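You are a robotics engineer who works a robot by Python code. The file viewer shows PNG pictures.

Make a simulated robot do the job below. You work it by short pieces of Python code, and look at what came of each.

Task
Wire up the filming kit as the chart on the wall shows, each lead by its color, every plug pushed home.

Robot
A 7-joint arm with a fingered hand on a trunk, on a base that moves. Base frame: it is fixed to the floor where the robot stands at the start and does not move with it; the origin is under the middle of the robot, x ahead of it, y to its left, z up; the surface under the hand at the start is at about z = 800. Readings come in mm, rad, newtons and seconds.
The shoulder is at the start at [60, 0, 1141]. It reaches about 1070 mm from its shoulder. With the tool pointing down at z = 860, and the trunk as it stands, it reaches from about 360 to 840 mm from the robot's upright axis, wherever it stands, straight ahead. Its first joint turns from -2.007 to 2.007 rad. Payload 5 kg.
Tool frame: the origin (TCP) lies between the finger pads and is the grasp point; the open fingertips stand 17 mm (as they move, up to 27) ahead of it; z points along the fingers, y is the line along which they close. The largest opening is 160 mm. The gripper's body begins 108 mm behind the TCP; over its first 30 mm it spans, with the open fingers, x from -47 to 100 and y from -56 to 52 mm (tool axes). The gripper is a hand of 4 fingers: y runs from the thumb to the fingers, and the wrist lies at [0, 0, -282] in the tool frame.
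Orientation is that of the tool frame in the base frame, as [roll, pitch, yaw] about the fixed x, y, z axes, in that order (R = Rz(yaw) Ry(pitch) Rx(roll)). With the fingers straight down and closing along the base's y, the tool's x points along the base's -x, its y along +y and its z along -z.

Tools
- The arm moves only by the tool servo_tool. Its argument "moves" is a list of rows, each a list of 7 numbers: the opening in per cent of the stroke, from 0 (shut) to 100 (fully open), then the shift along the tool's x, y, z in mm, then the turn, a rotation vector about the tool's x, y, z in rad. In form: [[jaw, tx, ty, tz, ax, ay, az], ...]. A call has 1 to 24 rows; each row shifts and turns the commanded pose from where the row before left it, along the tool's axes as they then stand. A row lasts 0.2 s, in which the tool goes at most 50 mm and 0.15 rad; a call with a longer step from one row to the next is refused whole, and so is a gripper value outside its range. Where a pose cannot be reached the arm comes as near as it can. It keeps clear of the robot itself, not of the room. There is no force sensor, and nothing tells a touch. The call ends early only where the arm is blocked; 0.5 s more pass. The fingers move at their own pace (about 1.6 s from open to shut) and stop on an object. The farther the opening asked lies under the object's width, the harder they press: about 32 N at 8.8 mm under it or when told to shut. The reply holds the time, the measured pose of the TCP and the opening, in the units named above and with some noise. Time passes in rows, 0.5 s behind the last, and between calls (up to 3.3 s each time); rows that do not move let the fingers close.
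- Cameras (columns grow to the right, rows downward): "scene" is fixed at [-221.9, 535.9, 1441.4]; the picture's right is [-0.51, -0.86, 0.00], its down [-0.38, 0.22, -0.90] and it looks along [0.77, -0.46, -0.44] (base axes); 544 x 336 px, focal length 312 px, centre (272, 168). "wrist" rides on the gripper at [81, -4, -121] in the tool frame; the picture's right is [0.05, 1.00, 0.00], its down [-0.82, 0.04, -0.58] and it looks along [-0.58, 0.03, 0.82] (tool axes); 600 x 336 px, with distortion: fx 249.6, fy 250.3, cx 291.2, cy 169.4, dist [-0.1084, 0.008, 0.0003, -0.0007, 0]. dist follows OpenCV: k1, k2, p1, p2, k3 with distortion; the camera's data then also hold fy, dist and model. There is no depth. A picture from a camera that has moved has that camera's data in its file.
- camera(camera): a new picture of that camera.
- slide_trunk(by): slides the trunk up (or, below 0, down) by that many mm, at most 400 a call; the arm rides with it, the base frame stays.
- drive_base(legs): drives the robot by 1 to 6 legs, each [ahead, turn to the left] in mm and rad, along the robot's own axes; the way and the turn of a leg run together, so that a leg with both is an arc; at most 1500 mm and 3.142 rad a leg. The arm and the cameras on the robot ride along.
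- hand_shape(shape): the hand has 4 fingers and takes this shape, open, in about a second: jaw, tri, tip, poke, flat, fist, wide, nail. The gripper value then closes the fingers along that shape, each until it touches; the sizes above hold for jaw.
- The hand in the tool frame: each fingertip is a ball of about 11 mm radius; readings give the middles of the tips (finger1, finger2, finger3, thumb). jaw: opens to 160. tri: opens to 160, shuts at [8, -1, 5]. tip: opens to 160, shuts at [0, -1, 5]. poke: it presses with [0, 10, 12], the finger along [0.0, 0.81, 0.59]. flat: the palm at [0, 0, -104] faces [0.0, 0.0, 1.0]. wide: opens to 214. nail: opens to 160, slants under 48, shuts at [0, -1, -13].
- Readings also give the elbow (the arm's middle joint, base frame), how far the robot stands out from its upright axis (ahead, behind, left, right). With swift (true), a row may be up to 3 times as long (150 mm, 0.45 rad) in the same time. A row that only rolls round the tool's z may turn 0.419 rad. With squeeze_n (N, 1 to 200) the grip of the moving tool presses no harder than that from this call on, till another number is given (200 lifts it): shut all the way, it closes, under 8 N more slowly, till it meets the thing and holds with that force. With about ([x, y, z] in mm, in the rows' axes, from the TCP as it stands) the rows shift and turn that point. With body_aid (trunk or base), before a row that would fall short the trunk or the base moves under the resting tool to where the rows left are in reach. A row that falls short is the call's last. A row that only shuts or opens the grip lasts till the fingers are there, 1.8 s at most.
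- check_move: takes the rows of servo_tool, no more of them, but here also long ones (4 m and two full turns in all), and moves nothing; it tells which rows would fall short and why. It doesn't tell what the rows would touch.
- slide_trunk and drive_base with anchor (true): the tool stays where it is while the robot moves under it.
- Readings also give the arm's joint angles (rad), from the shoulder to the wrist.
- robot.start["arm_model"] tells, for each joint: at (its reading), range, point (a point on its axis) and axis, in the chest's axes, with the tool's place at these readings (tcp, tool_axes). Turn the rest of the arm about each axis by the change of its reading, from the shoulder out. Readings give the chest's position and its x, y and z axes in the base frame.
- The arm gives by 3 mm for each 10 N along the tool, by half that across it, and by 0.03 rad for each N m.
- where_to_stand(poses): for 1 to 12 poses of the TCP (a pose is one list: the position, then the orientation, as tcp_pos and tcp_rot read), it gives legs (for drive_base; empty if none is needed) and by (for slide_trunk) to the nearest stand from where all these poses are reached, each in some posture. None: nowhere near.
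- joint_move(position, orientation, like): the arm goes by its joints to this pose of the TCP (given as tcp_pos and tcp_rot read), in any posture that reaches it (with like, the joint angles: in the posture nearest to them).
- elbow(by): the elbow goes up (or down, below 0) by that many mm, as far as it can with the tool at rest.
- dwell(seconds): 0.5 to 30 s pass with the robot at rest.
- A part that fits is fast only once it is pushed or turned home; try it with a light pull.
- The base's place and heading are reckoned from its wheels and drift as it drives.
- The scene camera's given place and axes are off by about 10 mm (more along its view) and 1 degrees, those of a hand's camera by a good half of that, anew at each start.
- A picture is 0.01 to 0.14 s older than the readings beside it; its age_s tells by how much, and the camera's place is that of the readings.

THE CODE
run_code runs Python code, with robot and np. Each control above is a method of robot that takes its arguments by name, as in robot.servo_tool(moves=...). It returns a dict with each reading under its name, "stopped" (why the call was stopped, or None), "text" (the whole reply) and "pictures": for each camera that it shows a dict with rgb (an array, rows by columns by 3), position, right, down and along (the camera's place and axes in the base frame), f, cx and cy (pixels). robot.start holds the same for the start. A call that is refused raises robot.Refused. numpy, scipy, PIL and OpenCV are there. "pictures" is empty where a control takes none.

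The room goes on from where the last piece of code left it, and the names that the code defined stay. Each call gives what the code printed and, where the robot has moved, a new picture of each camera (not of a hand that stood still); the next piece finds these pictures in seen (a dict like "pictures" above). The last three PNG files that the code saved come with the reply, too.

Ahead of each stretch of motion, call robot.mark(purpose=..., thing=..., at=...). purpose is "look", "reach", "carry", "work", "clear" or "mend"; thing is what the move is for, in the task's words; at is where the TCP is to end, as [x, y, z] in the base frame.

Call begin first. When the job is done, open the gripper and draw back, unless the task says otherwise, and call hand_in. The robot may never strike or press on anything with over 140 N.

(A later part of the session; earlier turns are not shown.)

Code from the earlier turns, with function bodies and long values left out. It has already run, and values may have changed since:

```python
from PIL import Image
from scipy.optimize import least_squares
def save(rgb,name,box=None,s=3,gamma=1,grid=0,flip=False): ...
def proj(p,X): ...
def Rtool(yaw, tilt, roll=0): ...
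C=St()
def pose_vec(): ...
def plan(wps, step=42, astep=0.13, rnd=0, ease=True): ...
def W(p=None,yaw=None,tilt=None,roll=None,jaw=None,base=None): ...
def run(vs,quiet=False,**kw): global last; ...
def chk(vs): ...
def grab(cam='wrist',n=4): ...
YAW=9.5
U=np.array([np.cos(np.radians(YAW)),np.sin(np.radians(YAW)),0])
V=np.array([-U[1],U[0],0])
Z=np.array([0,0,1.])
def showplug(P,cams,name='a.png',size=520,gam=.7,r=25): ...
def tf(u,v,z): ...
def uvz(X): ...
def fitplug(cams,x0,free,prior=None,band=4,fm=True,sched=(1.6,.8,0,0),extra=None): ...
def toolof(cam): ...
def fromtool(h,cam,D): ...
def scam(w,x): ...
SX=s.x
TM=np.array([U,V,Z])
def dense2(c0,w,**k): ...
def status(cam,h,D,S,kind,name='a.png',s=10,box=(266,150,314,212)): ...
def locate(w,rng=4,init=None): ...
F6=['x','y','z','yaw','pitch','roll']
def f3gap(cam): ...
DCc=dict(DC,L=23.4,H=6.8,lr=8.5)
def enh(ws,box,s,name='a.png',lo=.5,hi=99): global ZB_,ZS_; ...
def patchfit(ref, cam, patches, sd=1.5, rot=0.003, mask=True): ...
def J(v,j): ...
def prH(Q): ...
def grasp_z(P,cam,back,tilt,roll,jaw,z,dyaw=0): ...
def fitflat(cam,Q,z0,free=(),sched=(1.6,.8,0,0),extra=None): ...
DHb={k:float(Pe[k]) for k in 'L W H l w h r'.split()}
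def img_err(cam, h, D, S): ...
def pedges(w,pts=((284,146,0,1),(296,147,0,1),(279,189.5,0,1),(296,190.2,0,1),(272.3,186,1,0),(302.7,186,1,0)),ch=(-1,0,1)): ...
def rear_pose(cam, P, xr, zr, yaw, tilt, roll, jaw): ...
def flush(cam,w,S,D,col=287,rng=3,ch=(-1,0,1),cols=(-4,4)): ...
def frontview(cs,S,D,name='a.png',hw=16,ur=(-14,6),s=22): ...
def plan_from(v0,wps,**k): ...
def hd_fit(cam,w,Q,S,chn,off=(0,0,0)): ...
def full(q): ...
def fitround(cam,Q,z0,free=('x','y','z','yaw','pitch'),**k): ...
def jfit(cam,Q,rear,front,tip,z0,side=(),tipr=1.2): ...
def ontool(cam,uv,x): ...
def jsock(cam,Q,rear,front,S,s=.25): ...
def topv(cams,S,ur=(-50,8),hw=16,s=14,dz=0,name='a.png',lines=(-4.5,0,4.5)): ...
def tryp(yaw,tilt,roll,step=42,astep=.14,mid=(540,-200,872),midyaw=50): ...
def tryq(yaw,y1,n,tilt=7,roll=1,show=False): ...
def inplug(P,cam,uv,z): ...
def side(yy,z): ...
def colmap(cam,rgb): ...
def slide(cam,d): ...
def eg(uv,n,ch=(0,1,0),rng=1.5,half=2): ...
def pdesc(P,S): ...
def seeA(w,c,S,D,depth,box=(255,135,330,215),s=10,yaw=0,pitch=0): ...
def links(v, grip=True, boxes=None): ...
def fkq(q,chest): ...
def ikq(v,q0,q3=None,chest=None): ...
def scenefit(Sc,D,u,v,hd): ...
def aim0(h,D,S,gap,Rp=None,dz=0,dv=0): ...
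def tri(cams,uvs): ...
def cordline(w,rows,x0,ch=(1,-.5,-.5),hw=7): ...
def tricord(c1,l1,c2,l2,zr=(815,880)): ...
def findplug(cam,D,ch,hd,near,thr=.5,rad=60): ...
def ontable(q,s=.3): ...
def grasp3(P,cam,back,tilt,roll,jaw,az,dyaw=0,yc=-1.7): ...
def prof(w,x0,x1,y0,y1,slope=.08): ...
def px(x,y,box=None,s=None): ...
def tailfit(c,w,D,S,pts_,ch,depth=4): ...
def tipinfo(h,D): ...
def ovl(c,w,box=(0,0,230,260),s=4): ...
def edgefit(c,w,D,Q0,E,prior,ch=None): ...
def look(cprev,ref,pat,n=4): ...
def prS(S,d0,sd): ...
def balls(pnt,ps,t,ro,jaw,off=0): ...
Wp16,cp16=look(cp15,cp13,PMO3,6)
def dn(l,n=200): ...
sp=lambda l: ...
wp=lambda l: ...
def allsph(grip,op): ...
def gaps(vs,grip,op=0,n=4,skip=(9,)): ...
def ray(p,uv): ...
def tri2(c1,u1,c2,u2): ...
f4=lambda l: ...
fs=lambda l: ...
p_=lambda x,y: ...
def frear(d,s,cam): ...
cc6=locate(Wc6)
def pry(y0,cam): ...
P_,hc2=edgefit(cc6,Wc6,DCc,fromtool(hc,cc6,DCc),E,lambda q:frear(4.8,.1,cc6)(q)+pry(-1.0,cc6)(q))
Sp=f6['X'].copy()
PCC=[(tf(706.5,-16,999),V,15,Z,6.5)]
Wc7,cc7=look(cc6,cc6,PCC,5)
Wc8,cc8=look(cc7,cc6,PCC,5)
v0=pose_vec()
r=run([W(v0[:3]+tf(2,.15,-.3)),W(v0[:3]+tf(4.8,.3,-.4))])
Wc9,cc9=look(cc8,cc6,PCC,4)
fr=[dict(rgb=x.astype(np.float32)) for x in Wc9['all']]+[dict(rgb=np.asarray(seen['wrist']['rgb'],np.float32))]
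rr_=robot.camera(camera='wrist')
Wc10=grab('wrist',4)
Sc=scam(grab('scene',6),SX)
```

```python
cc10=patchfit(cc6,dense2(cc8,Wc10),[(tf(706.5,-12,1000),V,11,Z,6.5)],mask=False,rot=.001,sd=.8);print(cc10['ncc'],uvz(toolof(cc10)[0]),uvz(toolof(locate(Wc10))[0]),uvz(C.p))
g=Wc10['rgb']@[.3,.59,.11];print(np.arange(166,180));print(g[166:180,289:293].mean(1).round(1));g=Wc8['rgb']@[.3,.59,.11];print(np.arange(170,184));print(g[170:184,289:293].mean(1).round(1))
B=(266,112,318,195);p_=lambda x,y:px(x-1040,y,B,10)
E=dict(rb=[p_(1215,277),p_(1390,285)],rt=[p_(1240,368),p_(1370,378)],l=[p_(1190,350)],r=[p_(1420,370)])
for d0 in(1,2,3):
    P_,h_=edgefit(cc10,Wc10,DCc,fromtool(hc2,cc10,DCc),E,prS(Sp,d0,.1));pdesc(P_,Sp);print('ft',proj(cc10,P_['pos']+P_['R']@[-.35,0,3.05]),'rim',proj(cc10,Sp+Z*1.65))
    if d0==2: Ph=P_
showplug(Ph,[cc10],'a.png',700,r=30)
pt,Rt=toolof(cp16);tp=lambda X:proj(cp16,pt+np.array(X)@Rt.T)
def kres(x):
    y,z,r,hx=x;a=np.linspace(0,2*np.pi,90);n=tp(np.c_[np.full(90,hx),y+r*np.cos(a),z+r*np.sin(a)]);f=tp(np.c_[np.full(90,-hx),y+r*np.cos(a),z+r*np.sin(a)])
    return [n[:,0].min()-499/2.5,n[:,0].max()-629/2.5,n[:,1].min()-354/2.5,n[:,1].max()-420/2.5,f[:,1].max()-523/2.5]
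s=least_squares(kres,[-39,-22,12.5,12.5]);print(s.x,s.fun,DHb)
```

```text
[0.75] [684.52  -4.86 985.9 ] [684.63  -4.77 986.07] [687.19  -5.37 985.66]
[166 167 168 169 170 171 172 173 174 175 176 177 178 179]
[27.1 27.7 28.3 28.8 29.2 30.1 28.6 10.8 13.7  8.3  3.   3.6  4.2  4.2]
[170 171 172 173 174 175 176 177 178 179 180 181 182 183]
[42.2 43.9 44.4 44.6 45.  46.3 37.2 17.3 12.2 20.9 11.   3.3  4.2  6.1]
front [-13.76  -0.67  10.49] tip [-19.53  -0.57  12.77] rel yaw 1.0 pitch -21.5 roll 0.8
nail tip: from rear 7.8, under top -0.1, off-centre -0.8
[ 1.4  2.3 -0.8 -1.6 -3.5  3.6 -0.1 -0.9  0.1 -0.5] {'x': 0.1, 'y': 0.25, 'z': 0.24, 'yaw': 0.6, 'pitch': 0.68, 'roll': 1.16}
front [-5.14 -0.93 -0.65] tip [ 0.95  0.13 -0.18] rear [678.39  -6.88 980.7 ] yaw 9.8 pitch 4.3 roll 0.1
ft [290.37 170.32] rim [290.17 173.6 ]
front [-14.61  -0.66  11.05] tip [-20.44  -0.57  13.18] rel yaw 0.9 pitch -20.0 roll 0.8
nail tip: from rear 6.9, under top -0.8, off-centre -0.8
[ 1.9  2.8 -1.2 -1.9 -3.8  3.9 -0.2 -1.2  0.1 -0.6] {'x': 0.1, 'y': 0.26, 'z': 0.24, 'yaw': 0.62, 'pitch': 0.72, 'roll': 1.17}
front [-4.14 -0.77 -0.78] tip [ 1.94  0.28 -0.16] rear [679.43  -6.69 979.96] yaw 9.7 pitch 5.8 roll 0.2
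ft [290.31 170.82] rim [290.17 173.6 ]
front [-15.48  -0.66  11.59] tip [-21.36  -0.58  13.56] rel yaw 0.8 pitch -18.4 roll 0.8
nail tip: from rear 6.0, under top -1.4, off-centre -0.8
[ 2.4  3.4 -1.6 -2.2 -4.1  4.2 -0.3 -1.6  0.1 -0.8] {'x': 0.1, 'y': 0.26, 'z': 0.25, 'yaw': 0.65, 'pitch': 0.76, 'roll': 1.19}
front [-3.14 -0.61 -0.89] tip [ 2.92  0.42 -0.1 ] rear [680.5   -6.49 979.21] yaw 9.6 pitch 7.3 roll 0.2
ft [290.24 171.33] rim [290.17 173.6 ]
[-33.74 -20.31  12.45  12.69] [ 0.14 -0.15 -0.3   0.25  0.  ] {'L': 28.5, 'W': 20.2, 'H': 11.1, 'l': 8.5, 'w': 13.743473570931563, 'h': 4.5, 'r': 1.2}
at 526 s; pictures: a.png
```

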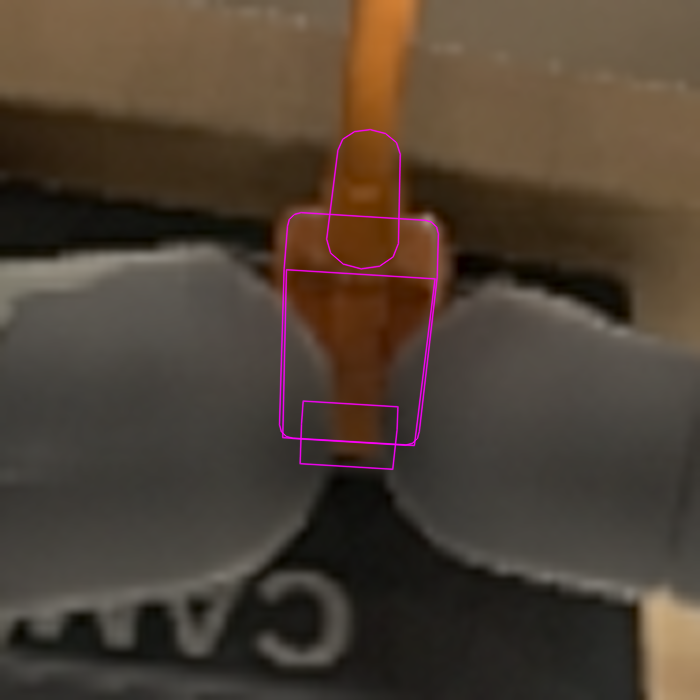

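```python
robot.mark(purpose='mend',thing='orange plug in CAMERA power',at=list(tf(673,-2,970).round()))
p0=C.p.copy();a=W(p0+Z*3.5-U*.6);b=W(p0+Z*7-U*8,jaw=4);c_=W(p0+Z*8-U*22,yaw=YAW+7,tilt=31,roll=-2,jaw=8)
r=run([a,b,c_]);print(r['fingertips'])
Wc11=grab('wrist',6);cc11=locate(Wc11);print(cc11['n'],uvz(toolof(cc11)[0]-C.p),cc11['sd'])
cc11=patchfit(cc6,cc11,PCC,mask=False,rot=.002,sd=.8);print(cc11['ncc'],uvz(toolof(cc11)[0]-C.p))
enh([Wc11],(260,130,325,205),12);Sc=scam(grab('scene',6),SX);save(Sc['rgb'],'c.png',(225,130,275,175),22,.6)
```

```text
t 527.5 tcp [656.4, 105.8, 995.5] err [-0.55  1.31  1.84] roterr(mrad) [ 3. -3. -0.] w 10.8 stop None
[[30.1, 113.6, -5.9], [0.0, 15.7, -10.9], [-29.8, 113.8, -4.7], [0.2, -18.8, -13.4]]
3 [-0.58  0.83  0.13] [0.76 0.67 0.53]
[0.67] [-0.75  0.74 -0.2 ]
at 527 s; pictures: scene, wrist, a.png, c.png
```

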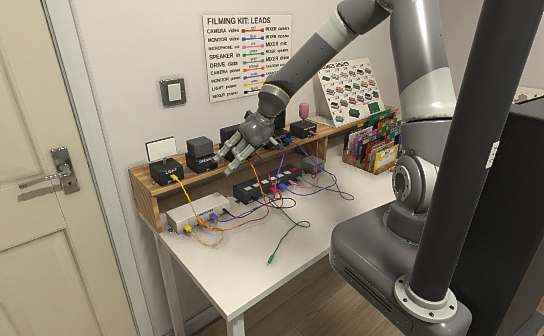

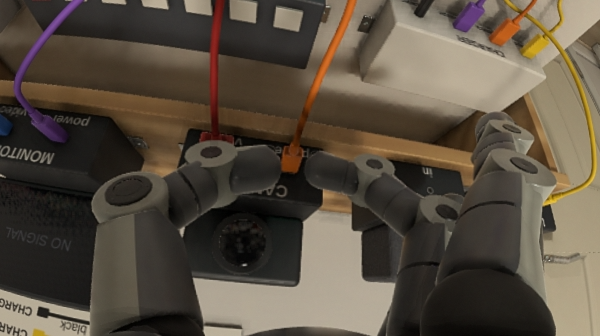

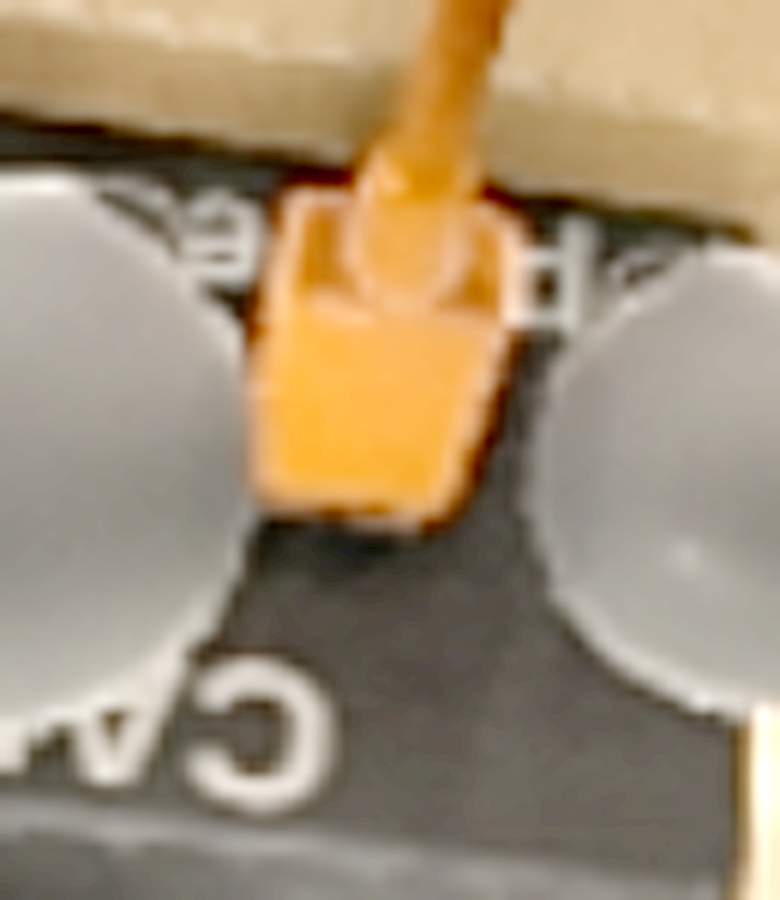

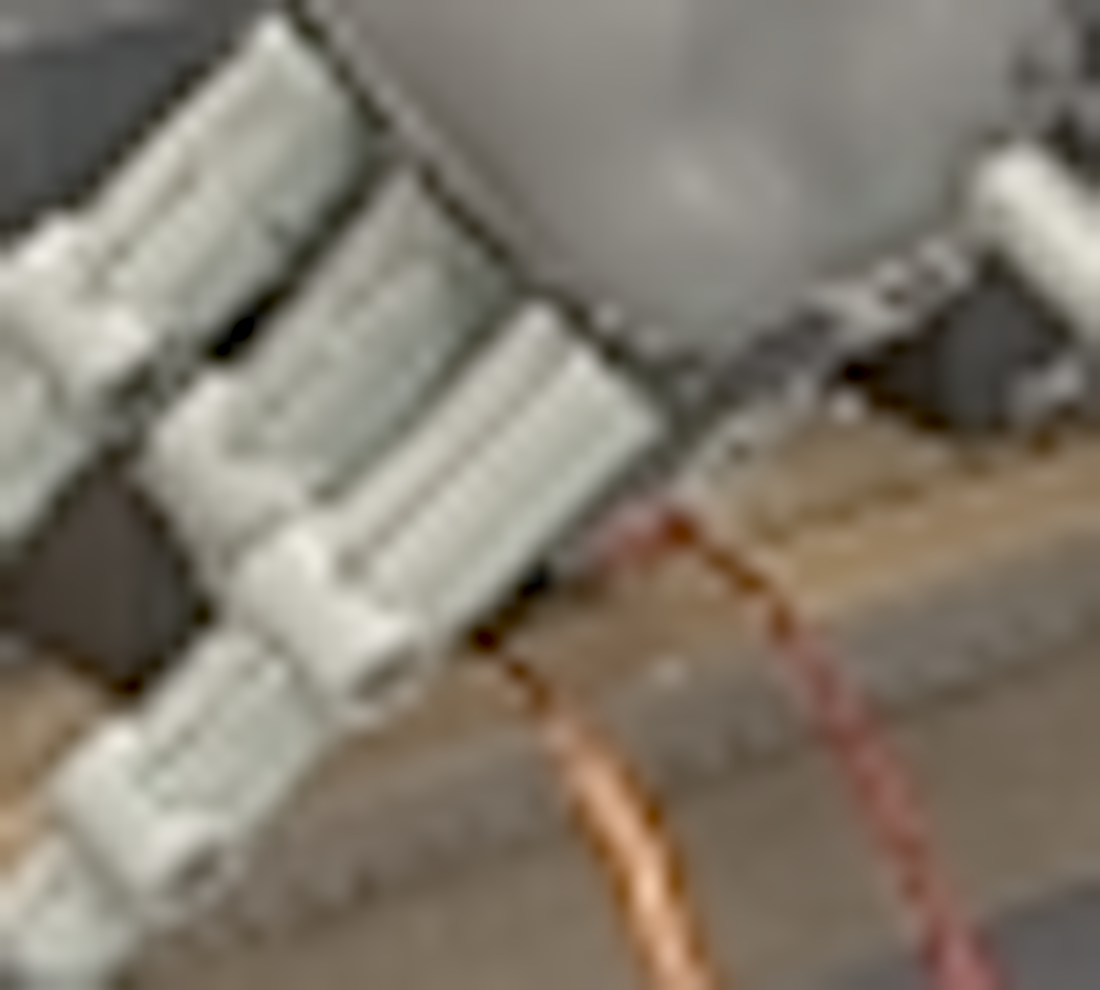

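```python
for d0 in(1.5,2.5,4):
    P_=fitplug([cc11],dict(Ph,yaw=YAW+4),F6,prior=prS(Sp,d0,.2),sched=(1.2,.6,0,0));pdesc(P_,Sp);print(round(P_['rms'],3),[np.round(uvz(P_['pos']-(23.4+s_)*P_['R'][:,0]),1) for s_ in(8.5,15)])
    if d0==2.5: Ph2=P_
P_=fitplug([cc11],Ph2,F6,prior=prS(Sp,2.5,2),sched=(0,0));pdesc(P_,Sp);print(P_['sd'])
showplug(Ph2,[cc11],'a.png',700,r=30)
lw=cordline(Wc11,range(138,60,-4),296,ch=(1,-.3,-.9),hw=6);ls=np.array([(225+x/22-.5,130+y/22-.5) for x,y in[(400,575),(480,635),(530,690),(580,770),(625,850),(660,930),(690,990)]])
print(np.round(tricord(cc11,lw[:14],Sc,dn(ls,30),zr=(930,990)),1))
```

```text
front [-4.85  0.05 -0.05] tip [1.33 0.39 0.35] rear [678.36  -3.22 981.52] yaw 3.1 pitch 3.7 roll -0.1
0.865 [array([669.9,  -3.7, 981. ]), array([663.4,  -4. , 980.5])]
front [-3.91  0.15 -0.29] tip [2.27 0.48 0.19] rear [679.32  -3.08 980.98] yaw 3.0 pitch 4.5 roll -0.6
0.875 [array([670.9,  -3.5, 980.3]), array([664.4,  -3.9, 979.8])]
front [-2.52  0.32 -0.72] tip [ 3.65  0.64 -0.14] rear [680.74  -2.89 980.19] yaw 3.0 pitch 5.3 roll -1.3
0.907 [array([672.3,  -3.3, 979.4]), array([665.8,  -3.7, 978.8])]
front [-8.12 -0.24  0.58] tip [-1.93  0.15  0.67] rear [675.05  -3.7  983.32] yaw 3.6 pitch 0.9 roll 0.9
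{'x': 0.59, 'y': 0.2, 'z': 0.26, 'yaw': 0.31, 'pitch': 0.39, 'roll': 0.81}
[[660.7  -4.4 982.2   0. ]
 [657.8  -4.6 981.2   0. ]
 [655.   -4.6 980.2   0. ]
 [651.3  -3.9 979.8   0. ]
 [648.8  -3.8 978.8   0. ]
 [646.3  -3.9 977.8   0. ]
 [643.8  -3.4 976.8   0. ]
 [641.3  -2.7 975.8   0. ]
 [639.5  -2.7 974.5   0. ]
 [637.3  -2.6 973.5   0. ]
 [635.4  -2.2 972.2   0. ]
 [633.   -1.9 971.5   0. ]
 [631.2  -1.5 970.2   0. ]
 [629.3  -1.3 969.2   0. ]]
at 527 s; pictures: a.png
```

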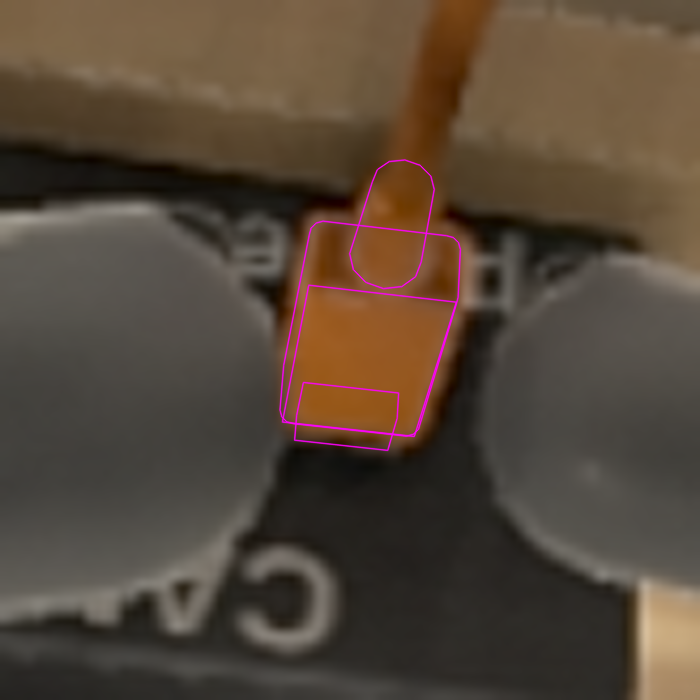

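```python
def knuck(v,op):
    a=np.linspace(0,2*np.pi,48);Pk=np.array([[x,-33.74-op+12.45*np.cos(t),-20.3+12.45*np.sin(t)] for x in np.linspace(-12.7,12.7,14) for t in a]);X=(v[:3]+Pk@Rtool(*v[3:6]).T)@TM.T
    lo=np.array([678.2,-63.9,977.75])+1.2;hi=np.array([706.7,-43.7,988.85])-1.2;q=np.abs(X-(lo+hi)/2)-(hi-lo)/2;d=np.linalg.norm(np.maximum(q,0),axis=1)+np.minimum(q.max(1),0)-1.2
    rel=np.linspace([668,-53.8,983.3],[678,-53.8,983.3],11);return round(d.min(),1),round(np.linalg.norm(X[:,None]-rel[None],axis=2).min()-3.6,1)
def balls2(pnt,ps,t,ro,jaw,bm):
    R=Rtool(YAW+ps,t,ro);return W(pnt-R@bm,YAW+ps,t,ro,jaw)
BO=np.array([0,-1.7,-12.4]);BS=np.array([0,-1.5,-14.6])
for t,ro,ps in((38,-5,6),(38,-8,7),(45,-7,6.5),(45,-10,6.5),(42,-8,6.5),(50,-10,6)):
    s_=balls2(tf(664,-3.8,980.3),ps,t,ro,5,BO);e_=balls2(tf(669,-2,981),ps,t,ro,0,BS)
    print(t,ro,ps,'open',knuck(s_,5.5),'end',knuck(e_,0),links(e_))
st=balls2(tf(664,-3.8,980.3),6.5,44,-8.5,5,BO);m=balls2(tf(660,-4.3,993),6.5,42,-8,6,BO);print(uvz(st[:3]));chk(plan([m,st])+[balls2(tf(676,-2,979),6.5,44,-8.5,0,BS)]);print(gaps([pose_vec(),m,st],False,0,6))
```

```text
38 -5 6 open (np.float64(-0.6), np.float64(-0.8)) end (np.float64(0.5), np.float64(3.5)) [(1.5, 'f3', 7), (5.4, 'f3', 3)]
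38 -8 7 open (np.float64(0.7), np.float64(-0.0)) end (np.float64(1.2), np.float64(3.5)) [(0.8, 'f3', 3), (3.2, 'f3', 7)]
45 -7 6.5 open (np.float64(1.5), np.float64(-0.6)) end (np.float64(1.2), np.float64(3.4)) [(3.1, 'f3', 7), (6.6, 'f3', 3)]
45 -10 6.5 open (np.float64(3.0), np.float64(0.4)) end (np.float64(2.2), np.float64(3.6)) [(1.6, 'f3', 3), (3.0, 'f3', 7)]
42 -8 6.5 open (np.float64(1.6), np.float64(0.0)) end (np.float64(1.5), np.float64(3.5)) [(2.7, 'f3', 7), (3.1, 'f3', 3)]
50 -10 6 open (np.float64(3.7), np.float64(0.3)) end (np.float64(2.5), np.float64(3.5)) [(3.0, 'f3', 7), (4.5, 'f3', 3)]
[672.52  -2.46 971.23]
every row is in reach
fingertips at the last pose, as now bent (base frame): [[621.0, 212.0, 936.0], [664.0, 127.0, 975.0], [662.0, 230.0, 977.0], [673.0, 94.0, 982.0]]
[(-1, 'thk1', 'redrel'), (1, 'thk1', 'red'), (3, 'thk1', 22), (24, 'f3', 3), (26, 'f3', 7), (28, 'th', 4)]
at 527 s; pictures: scene, wrist
```

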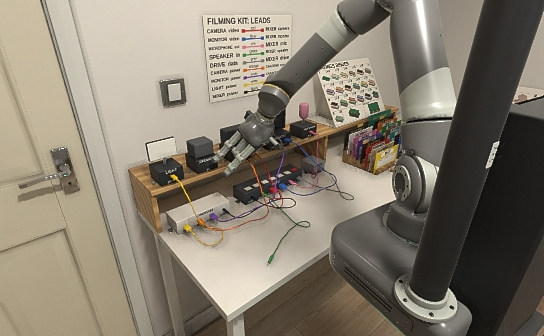

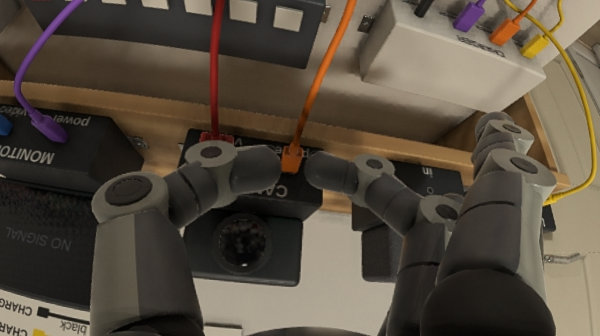

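```python
off=tf(-.7,.7,0)
st=balls2(tf(664,-3.4,980.5)-off,6.5,45,-9,5.5,BO);m=balls2(tf(659.5,-3.6,992)-off,6.5,45,-9,6,BO)
r=run(plan([m],ease=False,astep=.11));print(r['fingertips'])
Wc12=grab('wrist',6);cc12=locate(Wc12);print(cc12['n'],uvz(toolof(cc12)[0]-C.p),cc12['sd'])
cc12=patchfit(cc6,cc12,PCC,mask=False,rot=.002,sd=.8);print(cc12['ncc'],uvz(toolof(cc12)[0]-C.p))
Ph3=fitplug([cc11,cc12],Ph2,F6,prior=prS(Sp,2.5,.7),sched=(1.2,.6,0,0));pdesc(Ph3,Sp);showplug(Ph3,[cc11,cc12],'a.png',650,r=30)
pt,Rt=toolof(cc12);print('balls',uvz(pt+Rt@BO))
```

```text
t 529.4 tcp [658.9, 109.1, 984.8] err [-1.3   1.66  1.73] roterr(mrad) [ 2.  3. -6.] w 10.0 stop None
[[30.2, 125.2, -15.7], [0.0, 15.7, -10.9], [-30.0, 120.4, -11.4], [0.3, -18.0, -14.3]]
3 [-0.95  1.11  1.01] [0.73 0.65 0.42]
[0.48] [-0.92  1.29  0.65]
front [-5.98 -0.11  0.35] tip [0.21 0.18 0.69] rear [677.21  -3.22 982.16] yaw 2.7 pitch 3.1 roll -0.4
balls [659.31  -2.99 992.68]
at 529 s; pictures: scene, wrist, a.png
```

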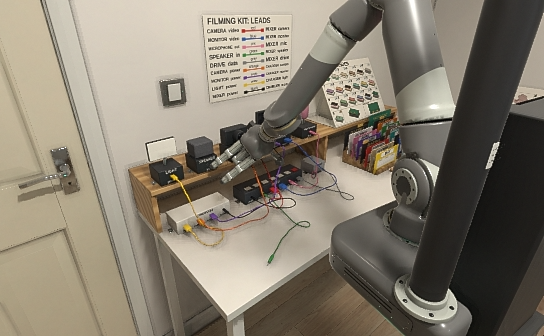

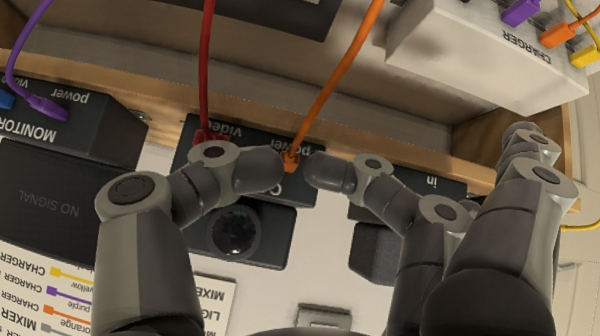

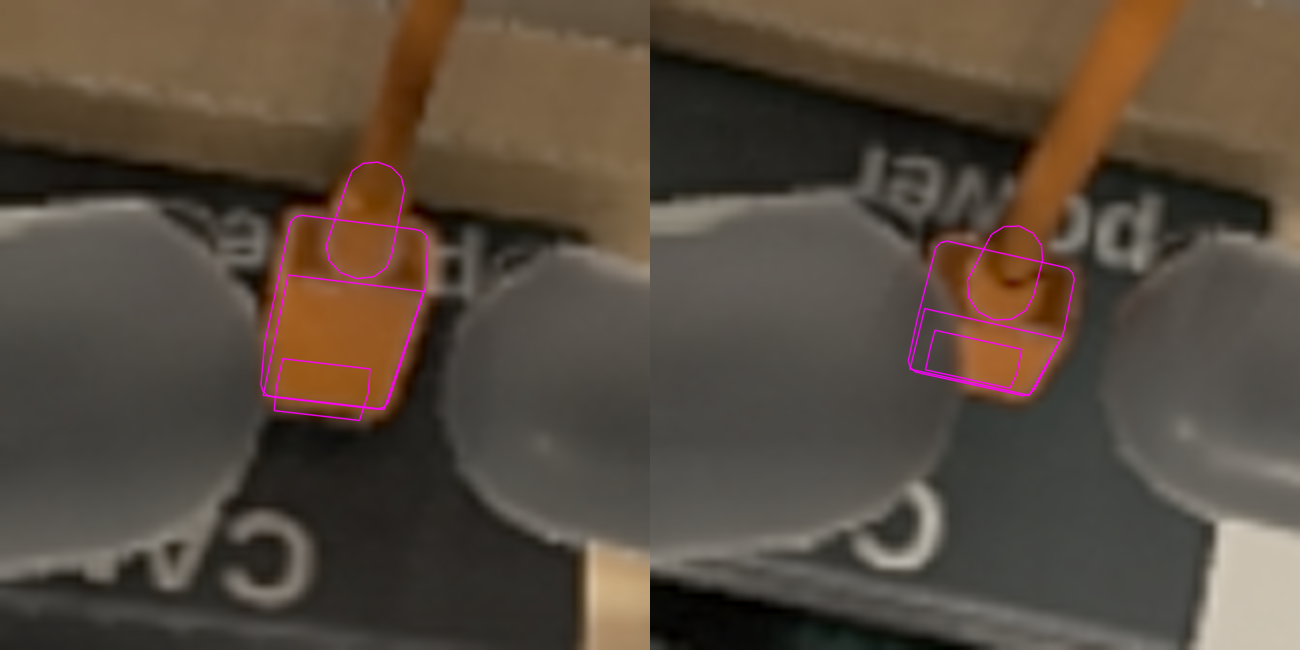

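```python
off=tf(-.9,1.0,.7)
st=balls2(tf(662.8,-3.5,981)-off,6.5,45,-9,6,BO);p0=C.p.copy()
r=run([W((p0+st[:3])/2+Z*-1,base=st),st]);print(r['fingertips'])
Wc13=grab('wrist',6);PC2=[(tf(706.5,-6,999),V,7,Z,6.5),(tf(712,-28,1036),V,18,Z,18)]
cc13=dense2(cc12,Wc13);print(cc13['q'],uvz(toolof(cc13)[0]-C.p));cl=locate(Wc13);print(cl['n'],uvz(toolof(cl)[0]-C.p))
pt,Rt=toolof(cc13);print('balls',uvz(pt+Rt@BO))
showplug(Ph3,[cc13],'a.png',800,r=36);save(Wc13['rgb'],'b.png',(150,80,450,300),4,.6)
```

```text
t 530.3 tcp [663.8, 109.7, 973.4] err [0.12 1.88 2.03] roterr(mrad) [ 2.  3. -5.] w 9.9 stop None
[[30.2, 125.2, -15.7], [0.0, 15.7, -10.9], [-30.5, 116.5, -8.1], [0.3, -18.0, -14.3]]
0.5659980773925781 [-1.01  0.95  0.63]
3 [-0.54 -0.38  0.07]
balls [662.73  -3.53 980.97]
at 531 s; pictures: scene, wrist, a.png, b.png
```

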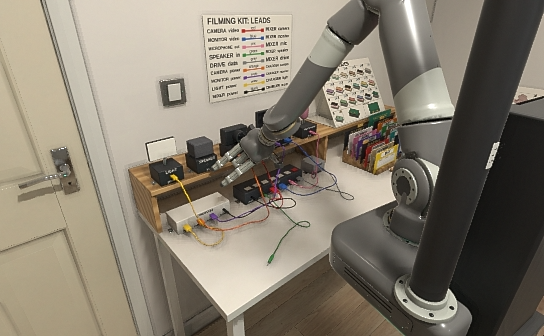

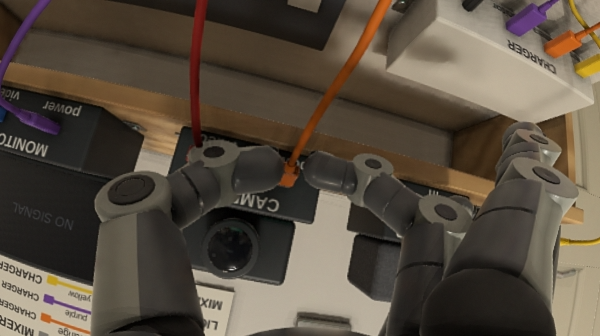

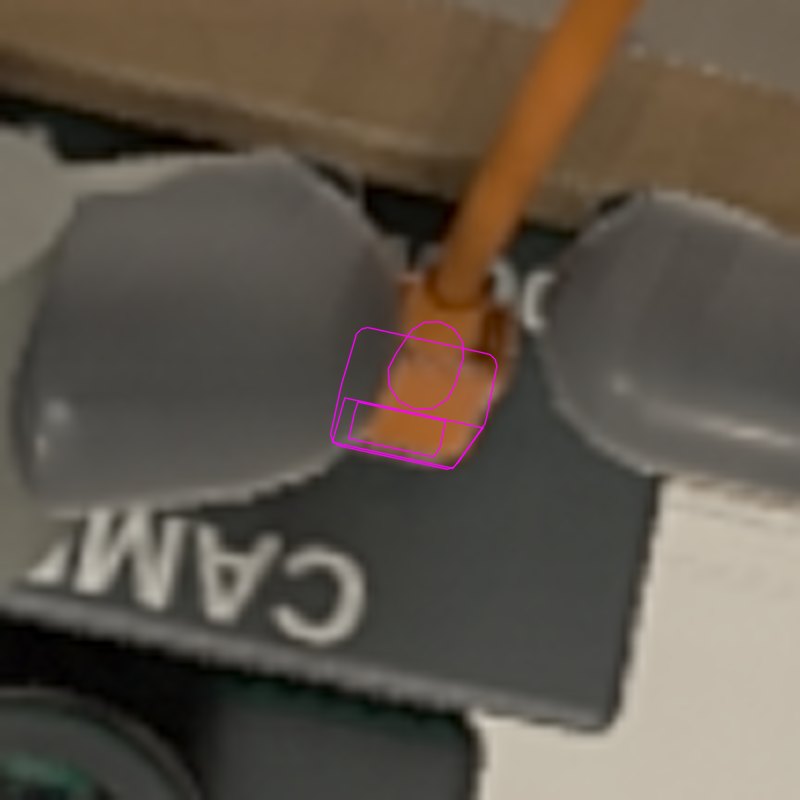

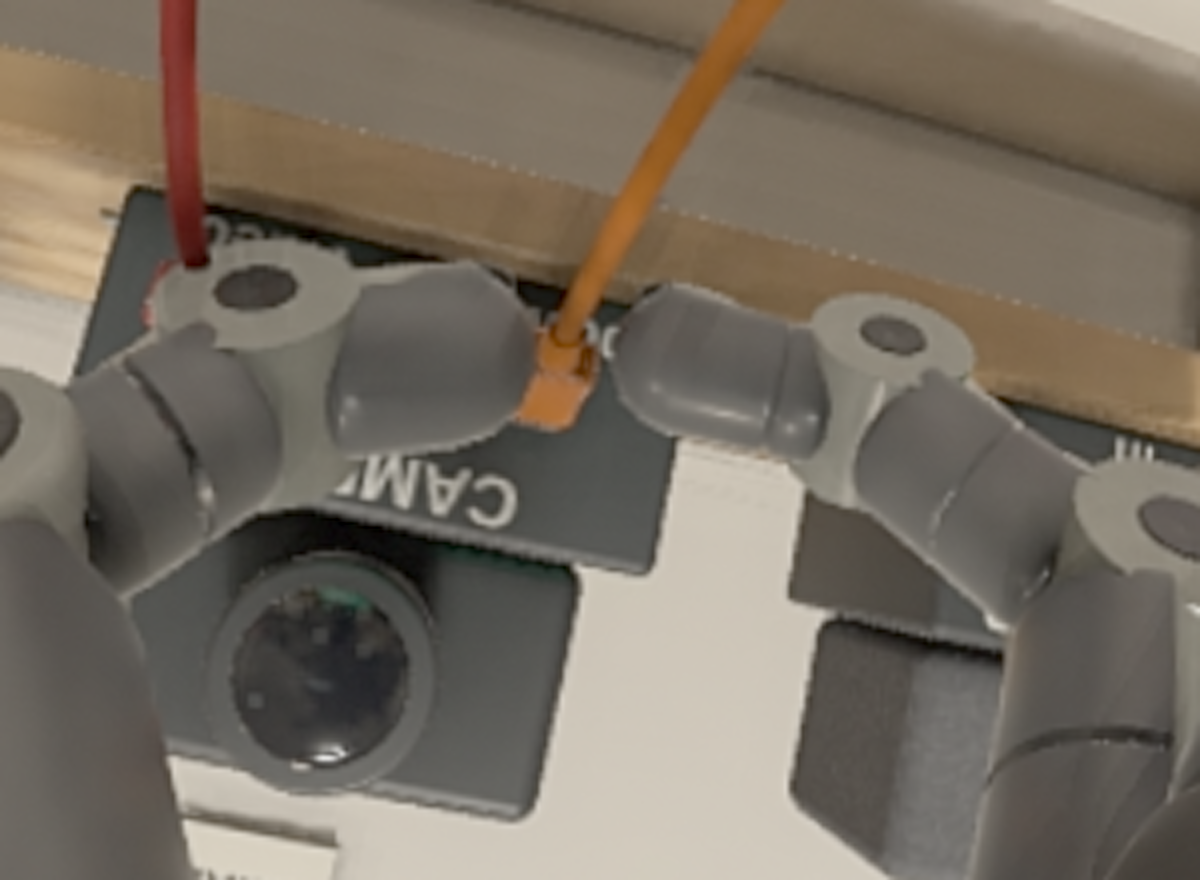

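```python
for d0 in(1,2):
    P_=fitplug([cc13],dict(Ph3,pitch=10,z=Ph3['z']-1),F6,prior=prS(Sp,d0,.2),sched=(1.2,.6,0,0));pdesc(P_,Sp);print(round(P_['rms'],3),[np.round(uvz(P_['pos']-(23.4+s_)*P_['R'][:,0]),1) for s_ in(8.5,15)])
    if d0==1: Ph4=P_
showplug(Ph4,[cc13],'a.png',800,r=30)
print(proj(cc13,pt+Rt@BO),[proj(cc13,pt+Rt@np.array(q)) for q in r['fingertips'][1::2]])
enh([dict(rgb=x.astype(np.float32)) for x in Wc13['all'][[0,2,5]]]+[dict(rgb=np.asarray(seen['wrist']['rgb'],np.float32))],(272,145,312,200),9,'b.png')
```

```text
front [-5.05  0.13 -0.73] tip [1.02 0.26 0.56] rear [678.59  -2.35 977.5 ] yaw 1.2 pitch 12.0 roll -0.3
0.7 [array([670.3,  -2.5, 975.7]), array([663.9,  -2.7, 974.4])]
front [-4.08  0.23 -0.78] tip [1.98 0.35 0.55] rear [679.59  -2.22 977.33] yaw 1.1 pitch 12.3 roll -0.4
0.702 [array([671.3,  -2.4, 975.5]), array([664.9,  -2.5, 974.1])]
[289.73 169.58] [array([321.15, 169.96]), array([259.46, 169.29])]
at 531 s; pictures: a.png, b.png
```

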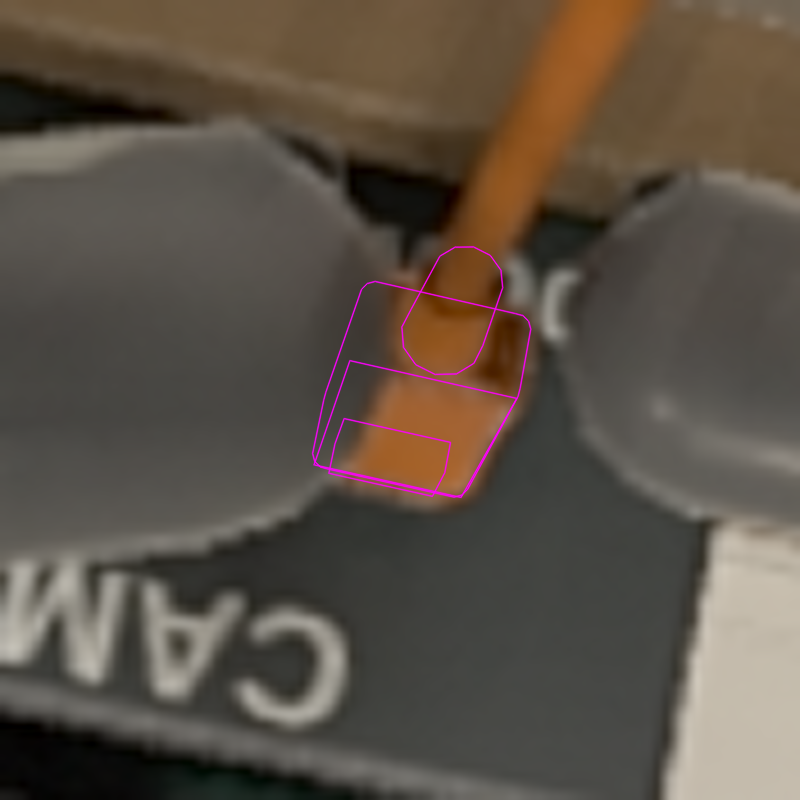

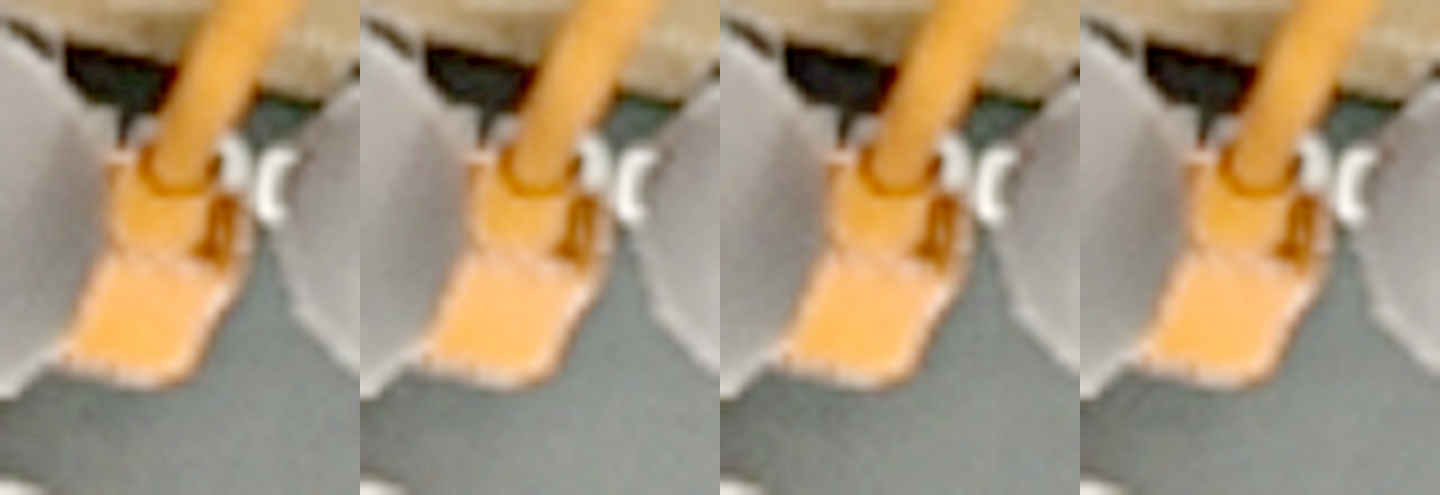

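```python
print('now',knuck(np.r_[toolof(cc13)[0],pose_vec()[3:]],6),links(np.r_[toolof(cc13)[0],pose_vec()[3:]]))
for t,ro,ps in((45,-9,6.5),(45,-9,8),(48,-10,7),(50,-12,8),(52,-12,7),(50,-9,6),(54,-14,8)):
    s_=balls2(tf(664.5,-2.0,975.2),ps,t,ro,4,BO);s2=balls2(tf(664,-2.3,976.2),ps,t,ro,4,BS);e_=balls2(tf(669,-2,981),ps,t,ro,0,BS)
    print(t,ro,ps,'open',knuck(s_,4.2),'shut',knuck(s2,0),links(s2)[:2],'end',knuck(e_,0),links(e_)[:2])
```

```text
now (np.float64(3.7), np.float64(0.8)) [(8.0, 'f3', 3), (10.9, 'f3', 7)]
45 -9 6.5 open (np.float64(1.0), np.float64(1.5)) shut (np.float64(2.9), np.float64(4.6)) [(1.3, 'f3', 3), (8.0, 'f3', 7)] end (np.float64(2.1), np.float64(3.5)) [(3.0, 'f3', 7), (3.3, 'f3', 3)]
45 -9 8 open (np.float64(0.8), np.float64(1.0)) shut (np.float64(2.7), np.float64(4.2)) [(3.2, 'f3', 3), (10.7, 'f3', 7)] end (np.float64(1.5), np.float64(3.1)) [(4.1, 'f3', 3), (5.7, 'f3', 7)]
48 -10 7 open (np.float64(1.9), np.float64(1.5)) shut (np.float64(3.5), np.float64(4.5)) [(2.3, 'f3', 3), (9.4, 'f3', 7)] end (np.float64(2.2), np.float64(3.3)) [(3.7, 'f3', 3), (4.4, 'f3', 7)]
50 -12 8 open (np.float64(2.7), np.float64(1.5)) shut (np.float64(4.2), np.float64(4.5)) [(2.7, 'f3', 3), (11.5, 'f3', 7)] end (np.float64(2.5), np.float64(3.0)) [(2.6, 'f3', 3), (6.5, 'f3', 7)]
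52 -12 7 open (np.float64(3.2), np.float64(1.8)) shut (np.float64(4.7), np.float64(4.6)) [(2.2, 'f3', 3), (10.1, 'f3', 7)] end (np.float64(2.9), np.float64(3.1)) [(3.0, 'f3', 3), (5.1, 'f3', 7)]
50 -9 6 open (np.float64(2.0), np.float64(1.5)) shut (np.float64(3.5), np.float64(4.6)) [(3.6, 'f3', 3), (8.0, 'f3', 7)] end (np.float64(2.3), np.float64(3.4)) [(3.0, 'f3', 7), (6.2, 'f3', 3)]
54 -14 8 open (np.float64(3.8), np.float64(1.7)) shut (np.float64(5.2), np.float64(4.5)) [(2.9, 'f3', 3)] end (np.float64(3.1), np.float64(2.7)) [(2.1, 'f3', 3), (7.3, 'f3', 7)]
at 531 s; pictures: none, as the robot has not moved
```

```python
p0=C.p.copy()
r=run([W(p0+tf(1.3,1,-4),jaw=6),W(p0+tf(3,1.2,-6.8),yaw=YAW+6.8,jaw=4)]);print(r['fingertips'])
Wc14=grab('wrist',3);cc14=dense2(cc13,Wc14);pt,Rt=toolof(cc14);print(cc14['q'],uvz(pt-C.p),'balls',uvz(pt+Rt@BO),proj(cc14,pt+Rt@BO))
showplug(Ph4,[cc14],'a.png',800,r=30);enh([Wc13,Wc14],(268,140,318,205),11,'b.png')
```

```text
t 531.5 tcp [665.7, 110.0, 966.1] err [-0.74  0.51  1.53] roterr(mrad) [-1.  3. -5.] w 5.9 stop None
[[29.9, 116.5, -7.5], [0.4, 8.8, -14.5], [-30.7, 115.7, -7.3], [0.4, -13.8, -16.2]]
0.44611531496047974 [-2.26  0.36  0.9 ] balls [664.49  -2.97 974.44] [289.73 169.58]
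at 532 s; pictures: scene, wrist, a.png, b.png
```

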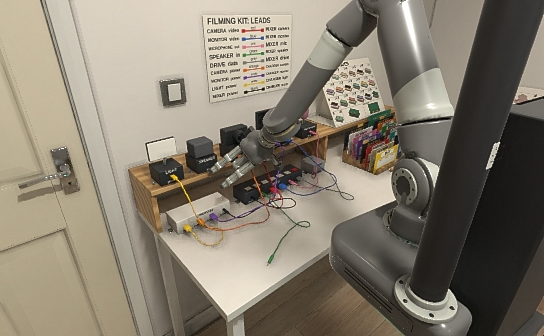

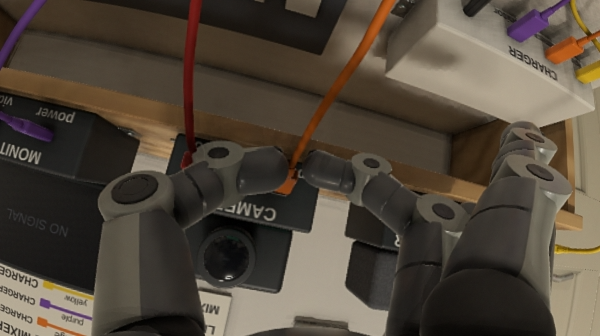

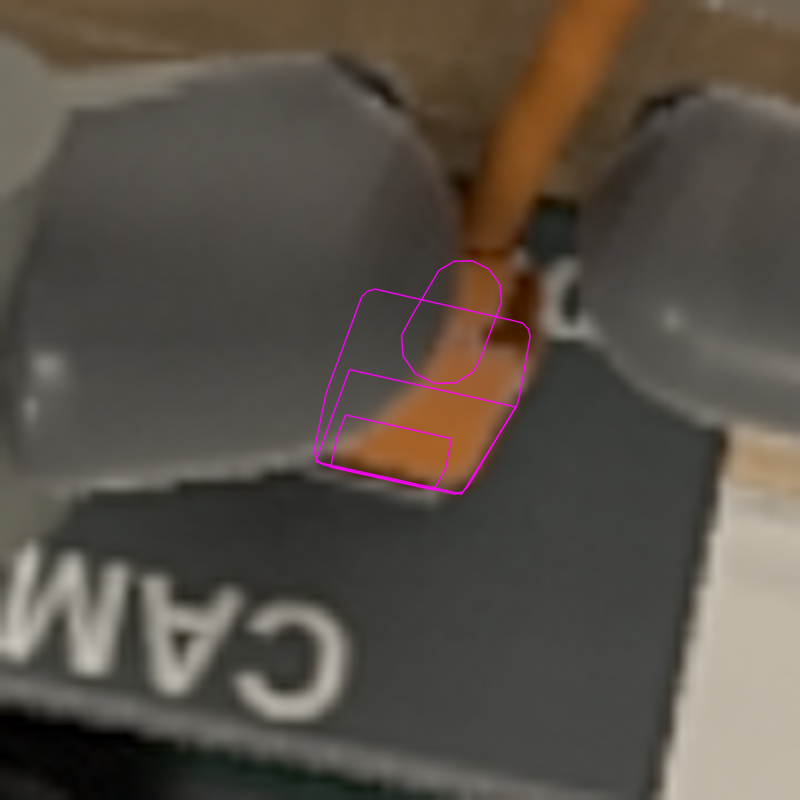

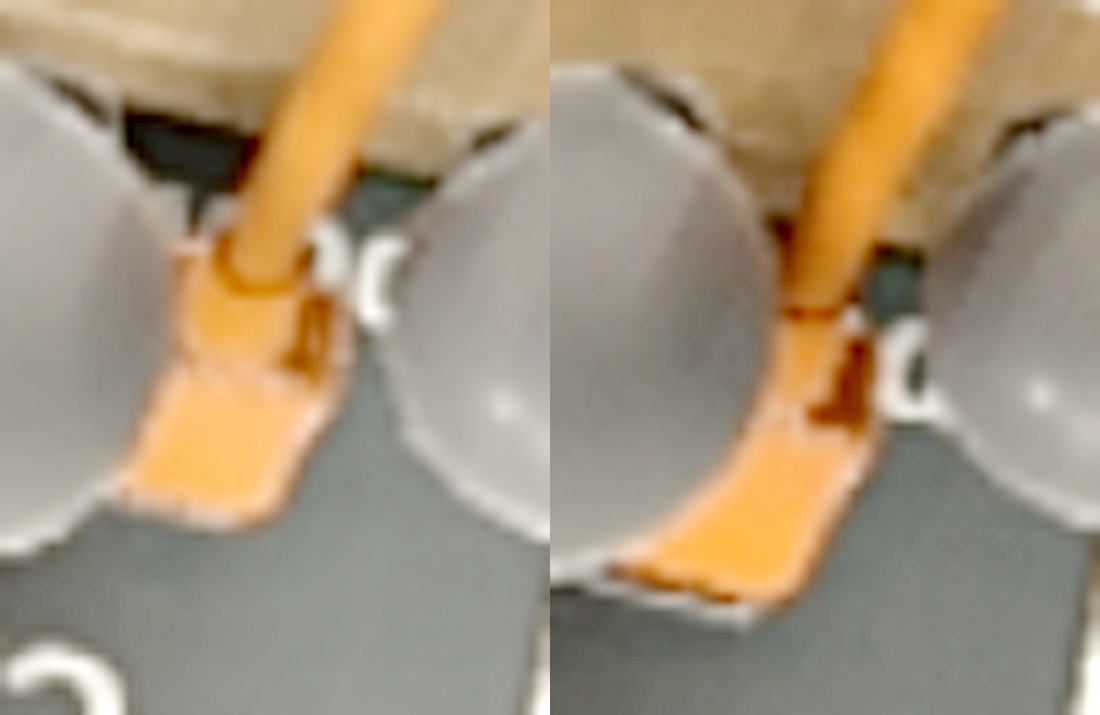

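```python
for d0 in(1,2):
    P_=fitplug([cc14],dict(Ph4,pitch=17,z=Ph4['z']-.6),F6,prior=prS(Sp,d0,.2),sched=(1.2,.6,0,0));pdesc(P_,Sp);print(round(P_['rms'],3),[np.round(uvz(P_['pos']-(23.4+s_)*P_['R'][:,0]),1) for s_ in(8.5,15)])
    if d0==1: Ph5=P_
showplug(Ph5,[cc14],'a.png',800,r=30)
for ps in(6.8,8):
    s2=balls2(tf(665,-2,972.8),ps,45,-9,0,BS);s1=balls2(tf(666.5,-2,971.3),ps,45,-9,0,BO);print(ps,knuck(s1,4),knuck(s2,0),links(s2)[:2],links(s1,False)[:2])
enh([dict(rgb=x.astype(np.float32)) for x in Wc14['all']]+[dict(rgb=np.asarray(seen['wrist']['rgb'],np.float32))],(272,145,312,200),9,'b.png')
```

```text
front [-4.96  0.06 -1.22] tip [1.02 0.07 0.43] rear [679.02  -1.95 975.63] yaw 0.0 pitch 15.5 roll -1.4
0.598 [array([670.8,  -2. , 973.4]), array([664.6,  -2. , 971.6])]
front [-3.82  0.07 -1.37] tip [ 2.   -0.09  0.73] rear [680.7   -1.32 973.78] yaw -1.6 pitch 19.8 roll -1.4
0.583 [array([672.7,  -1.1, 970.9]), array([666.6,  -0.9, 968.7])]
6.8 (np.float64(-0.8), np.float64(0.9)) (np.float64(1.8), np.float64(4.6)) [(-1.3, 'f3', 3), (7.6, 'f3', 7)] []
8 (np.float64(-1.3), np.float64(0.7)) (np.float64(1.8), np.float64(4.5)) [(0.5, 'f3', 3), (9.7, 'f3', 7)] []
at 532 s; pictures: a.png, b.png
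```

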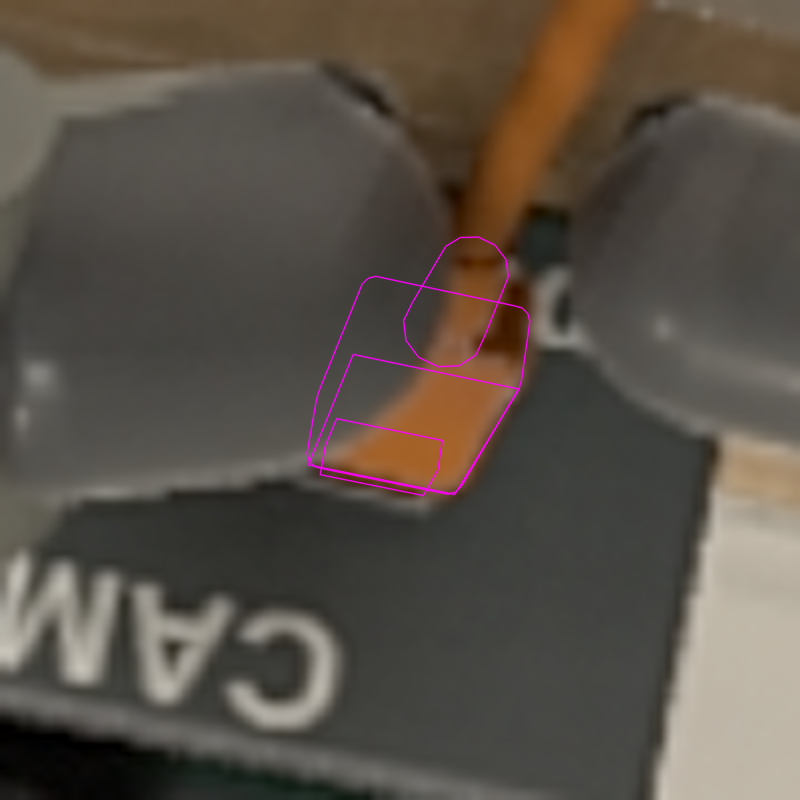

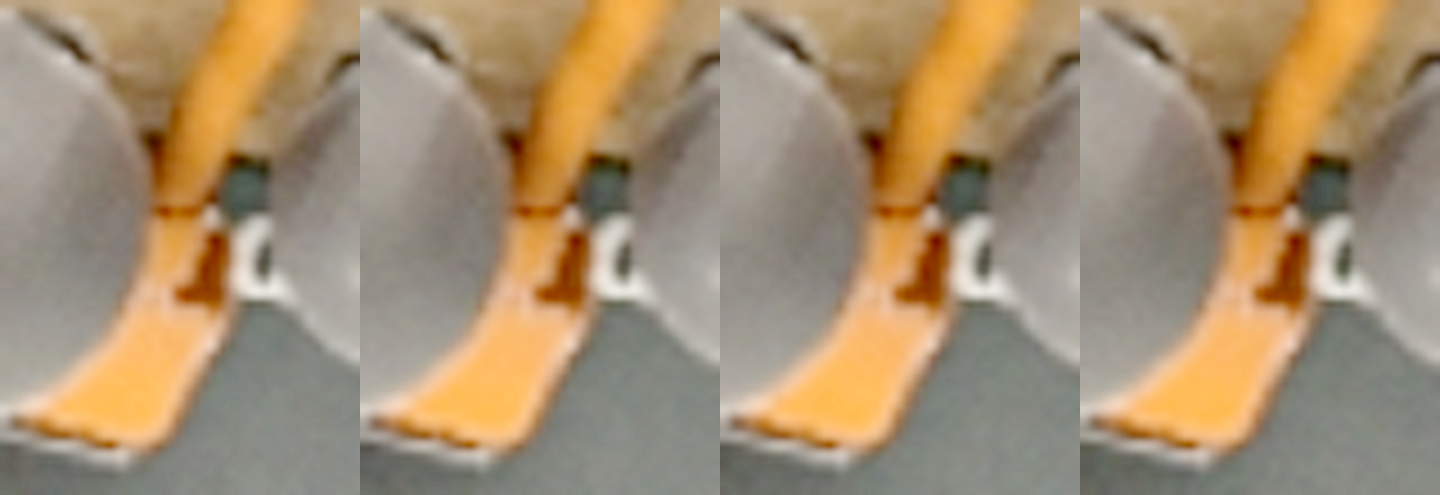

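```python
p0=C.p.copy()
robot.mark(purpose='work',thing='orange plug into CAMERA power',at=list((p0+tf(9,0,5)).round()))
vs=[W(p0+tf(1.3,0,-3.8),yaw=YAW+7.3),W(p0+tf(1.3,0,-3.8),yaw=YAW+7.3,jaw=0)]+[W(p0+tf(*d),yaw=YAW+7.3,jaw=0) for d in((1.8,0,-1.3),(2.4,0,2),(3.3,0,4.6))]
r=run(vs,squeeze_n=200);print(r['fingertips'])
Wc15=grab('wrist',4);cc15=dense2(cc14,Wc15);pt,Rt=toolof(cc15);print(cc15['q'],uvz(pt-C.p),'balls',uvz(pt+Rt@BS),f3gap(cc15),knuck(np.r_[pt,pose_vec()[3:]],0))
seeA(Wc15,cc15,Sp,DCc,3,box=(255,135,330,215))
```

```text
t 533.5 tcp [664.5, 109.4, 967.4] err [-5.2  -0.64 -1.77] roterr(mrad) [ 1.  8. -4.] w 0.1 stop None
[[29.9, 116.5, -7.5], [-0.1, 9.4, -12.8], [-30.4, 120.4, -9.8], [-0.5, -12.2, -14.2]]
0.33947956562042236 [-5.37 -1.15 -1.97] balls [663.15  -4.3  977.74] (array([673. , 121. , 976.9]), np.float64(22.6)) (np.float64(2.3), np.float64(2.8))
at 533 s; pictures: scene, wrist, a.png
```

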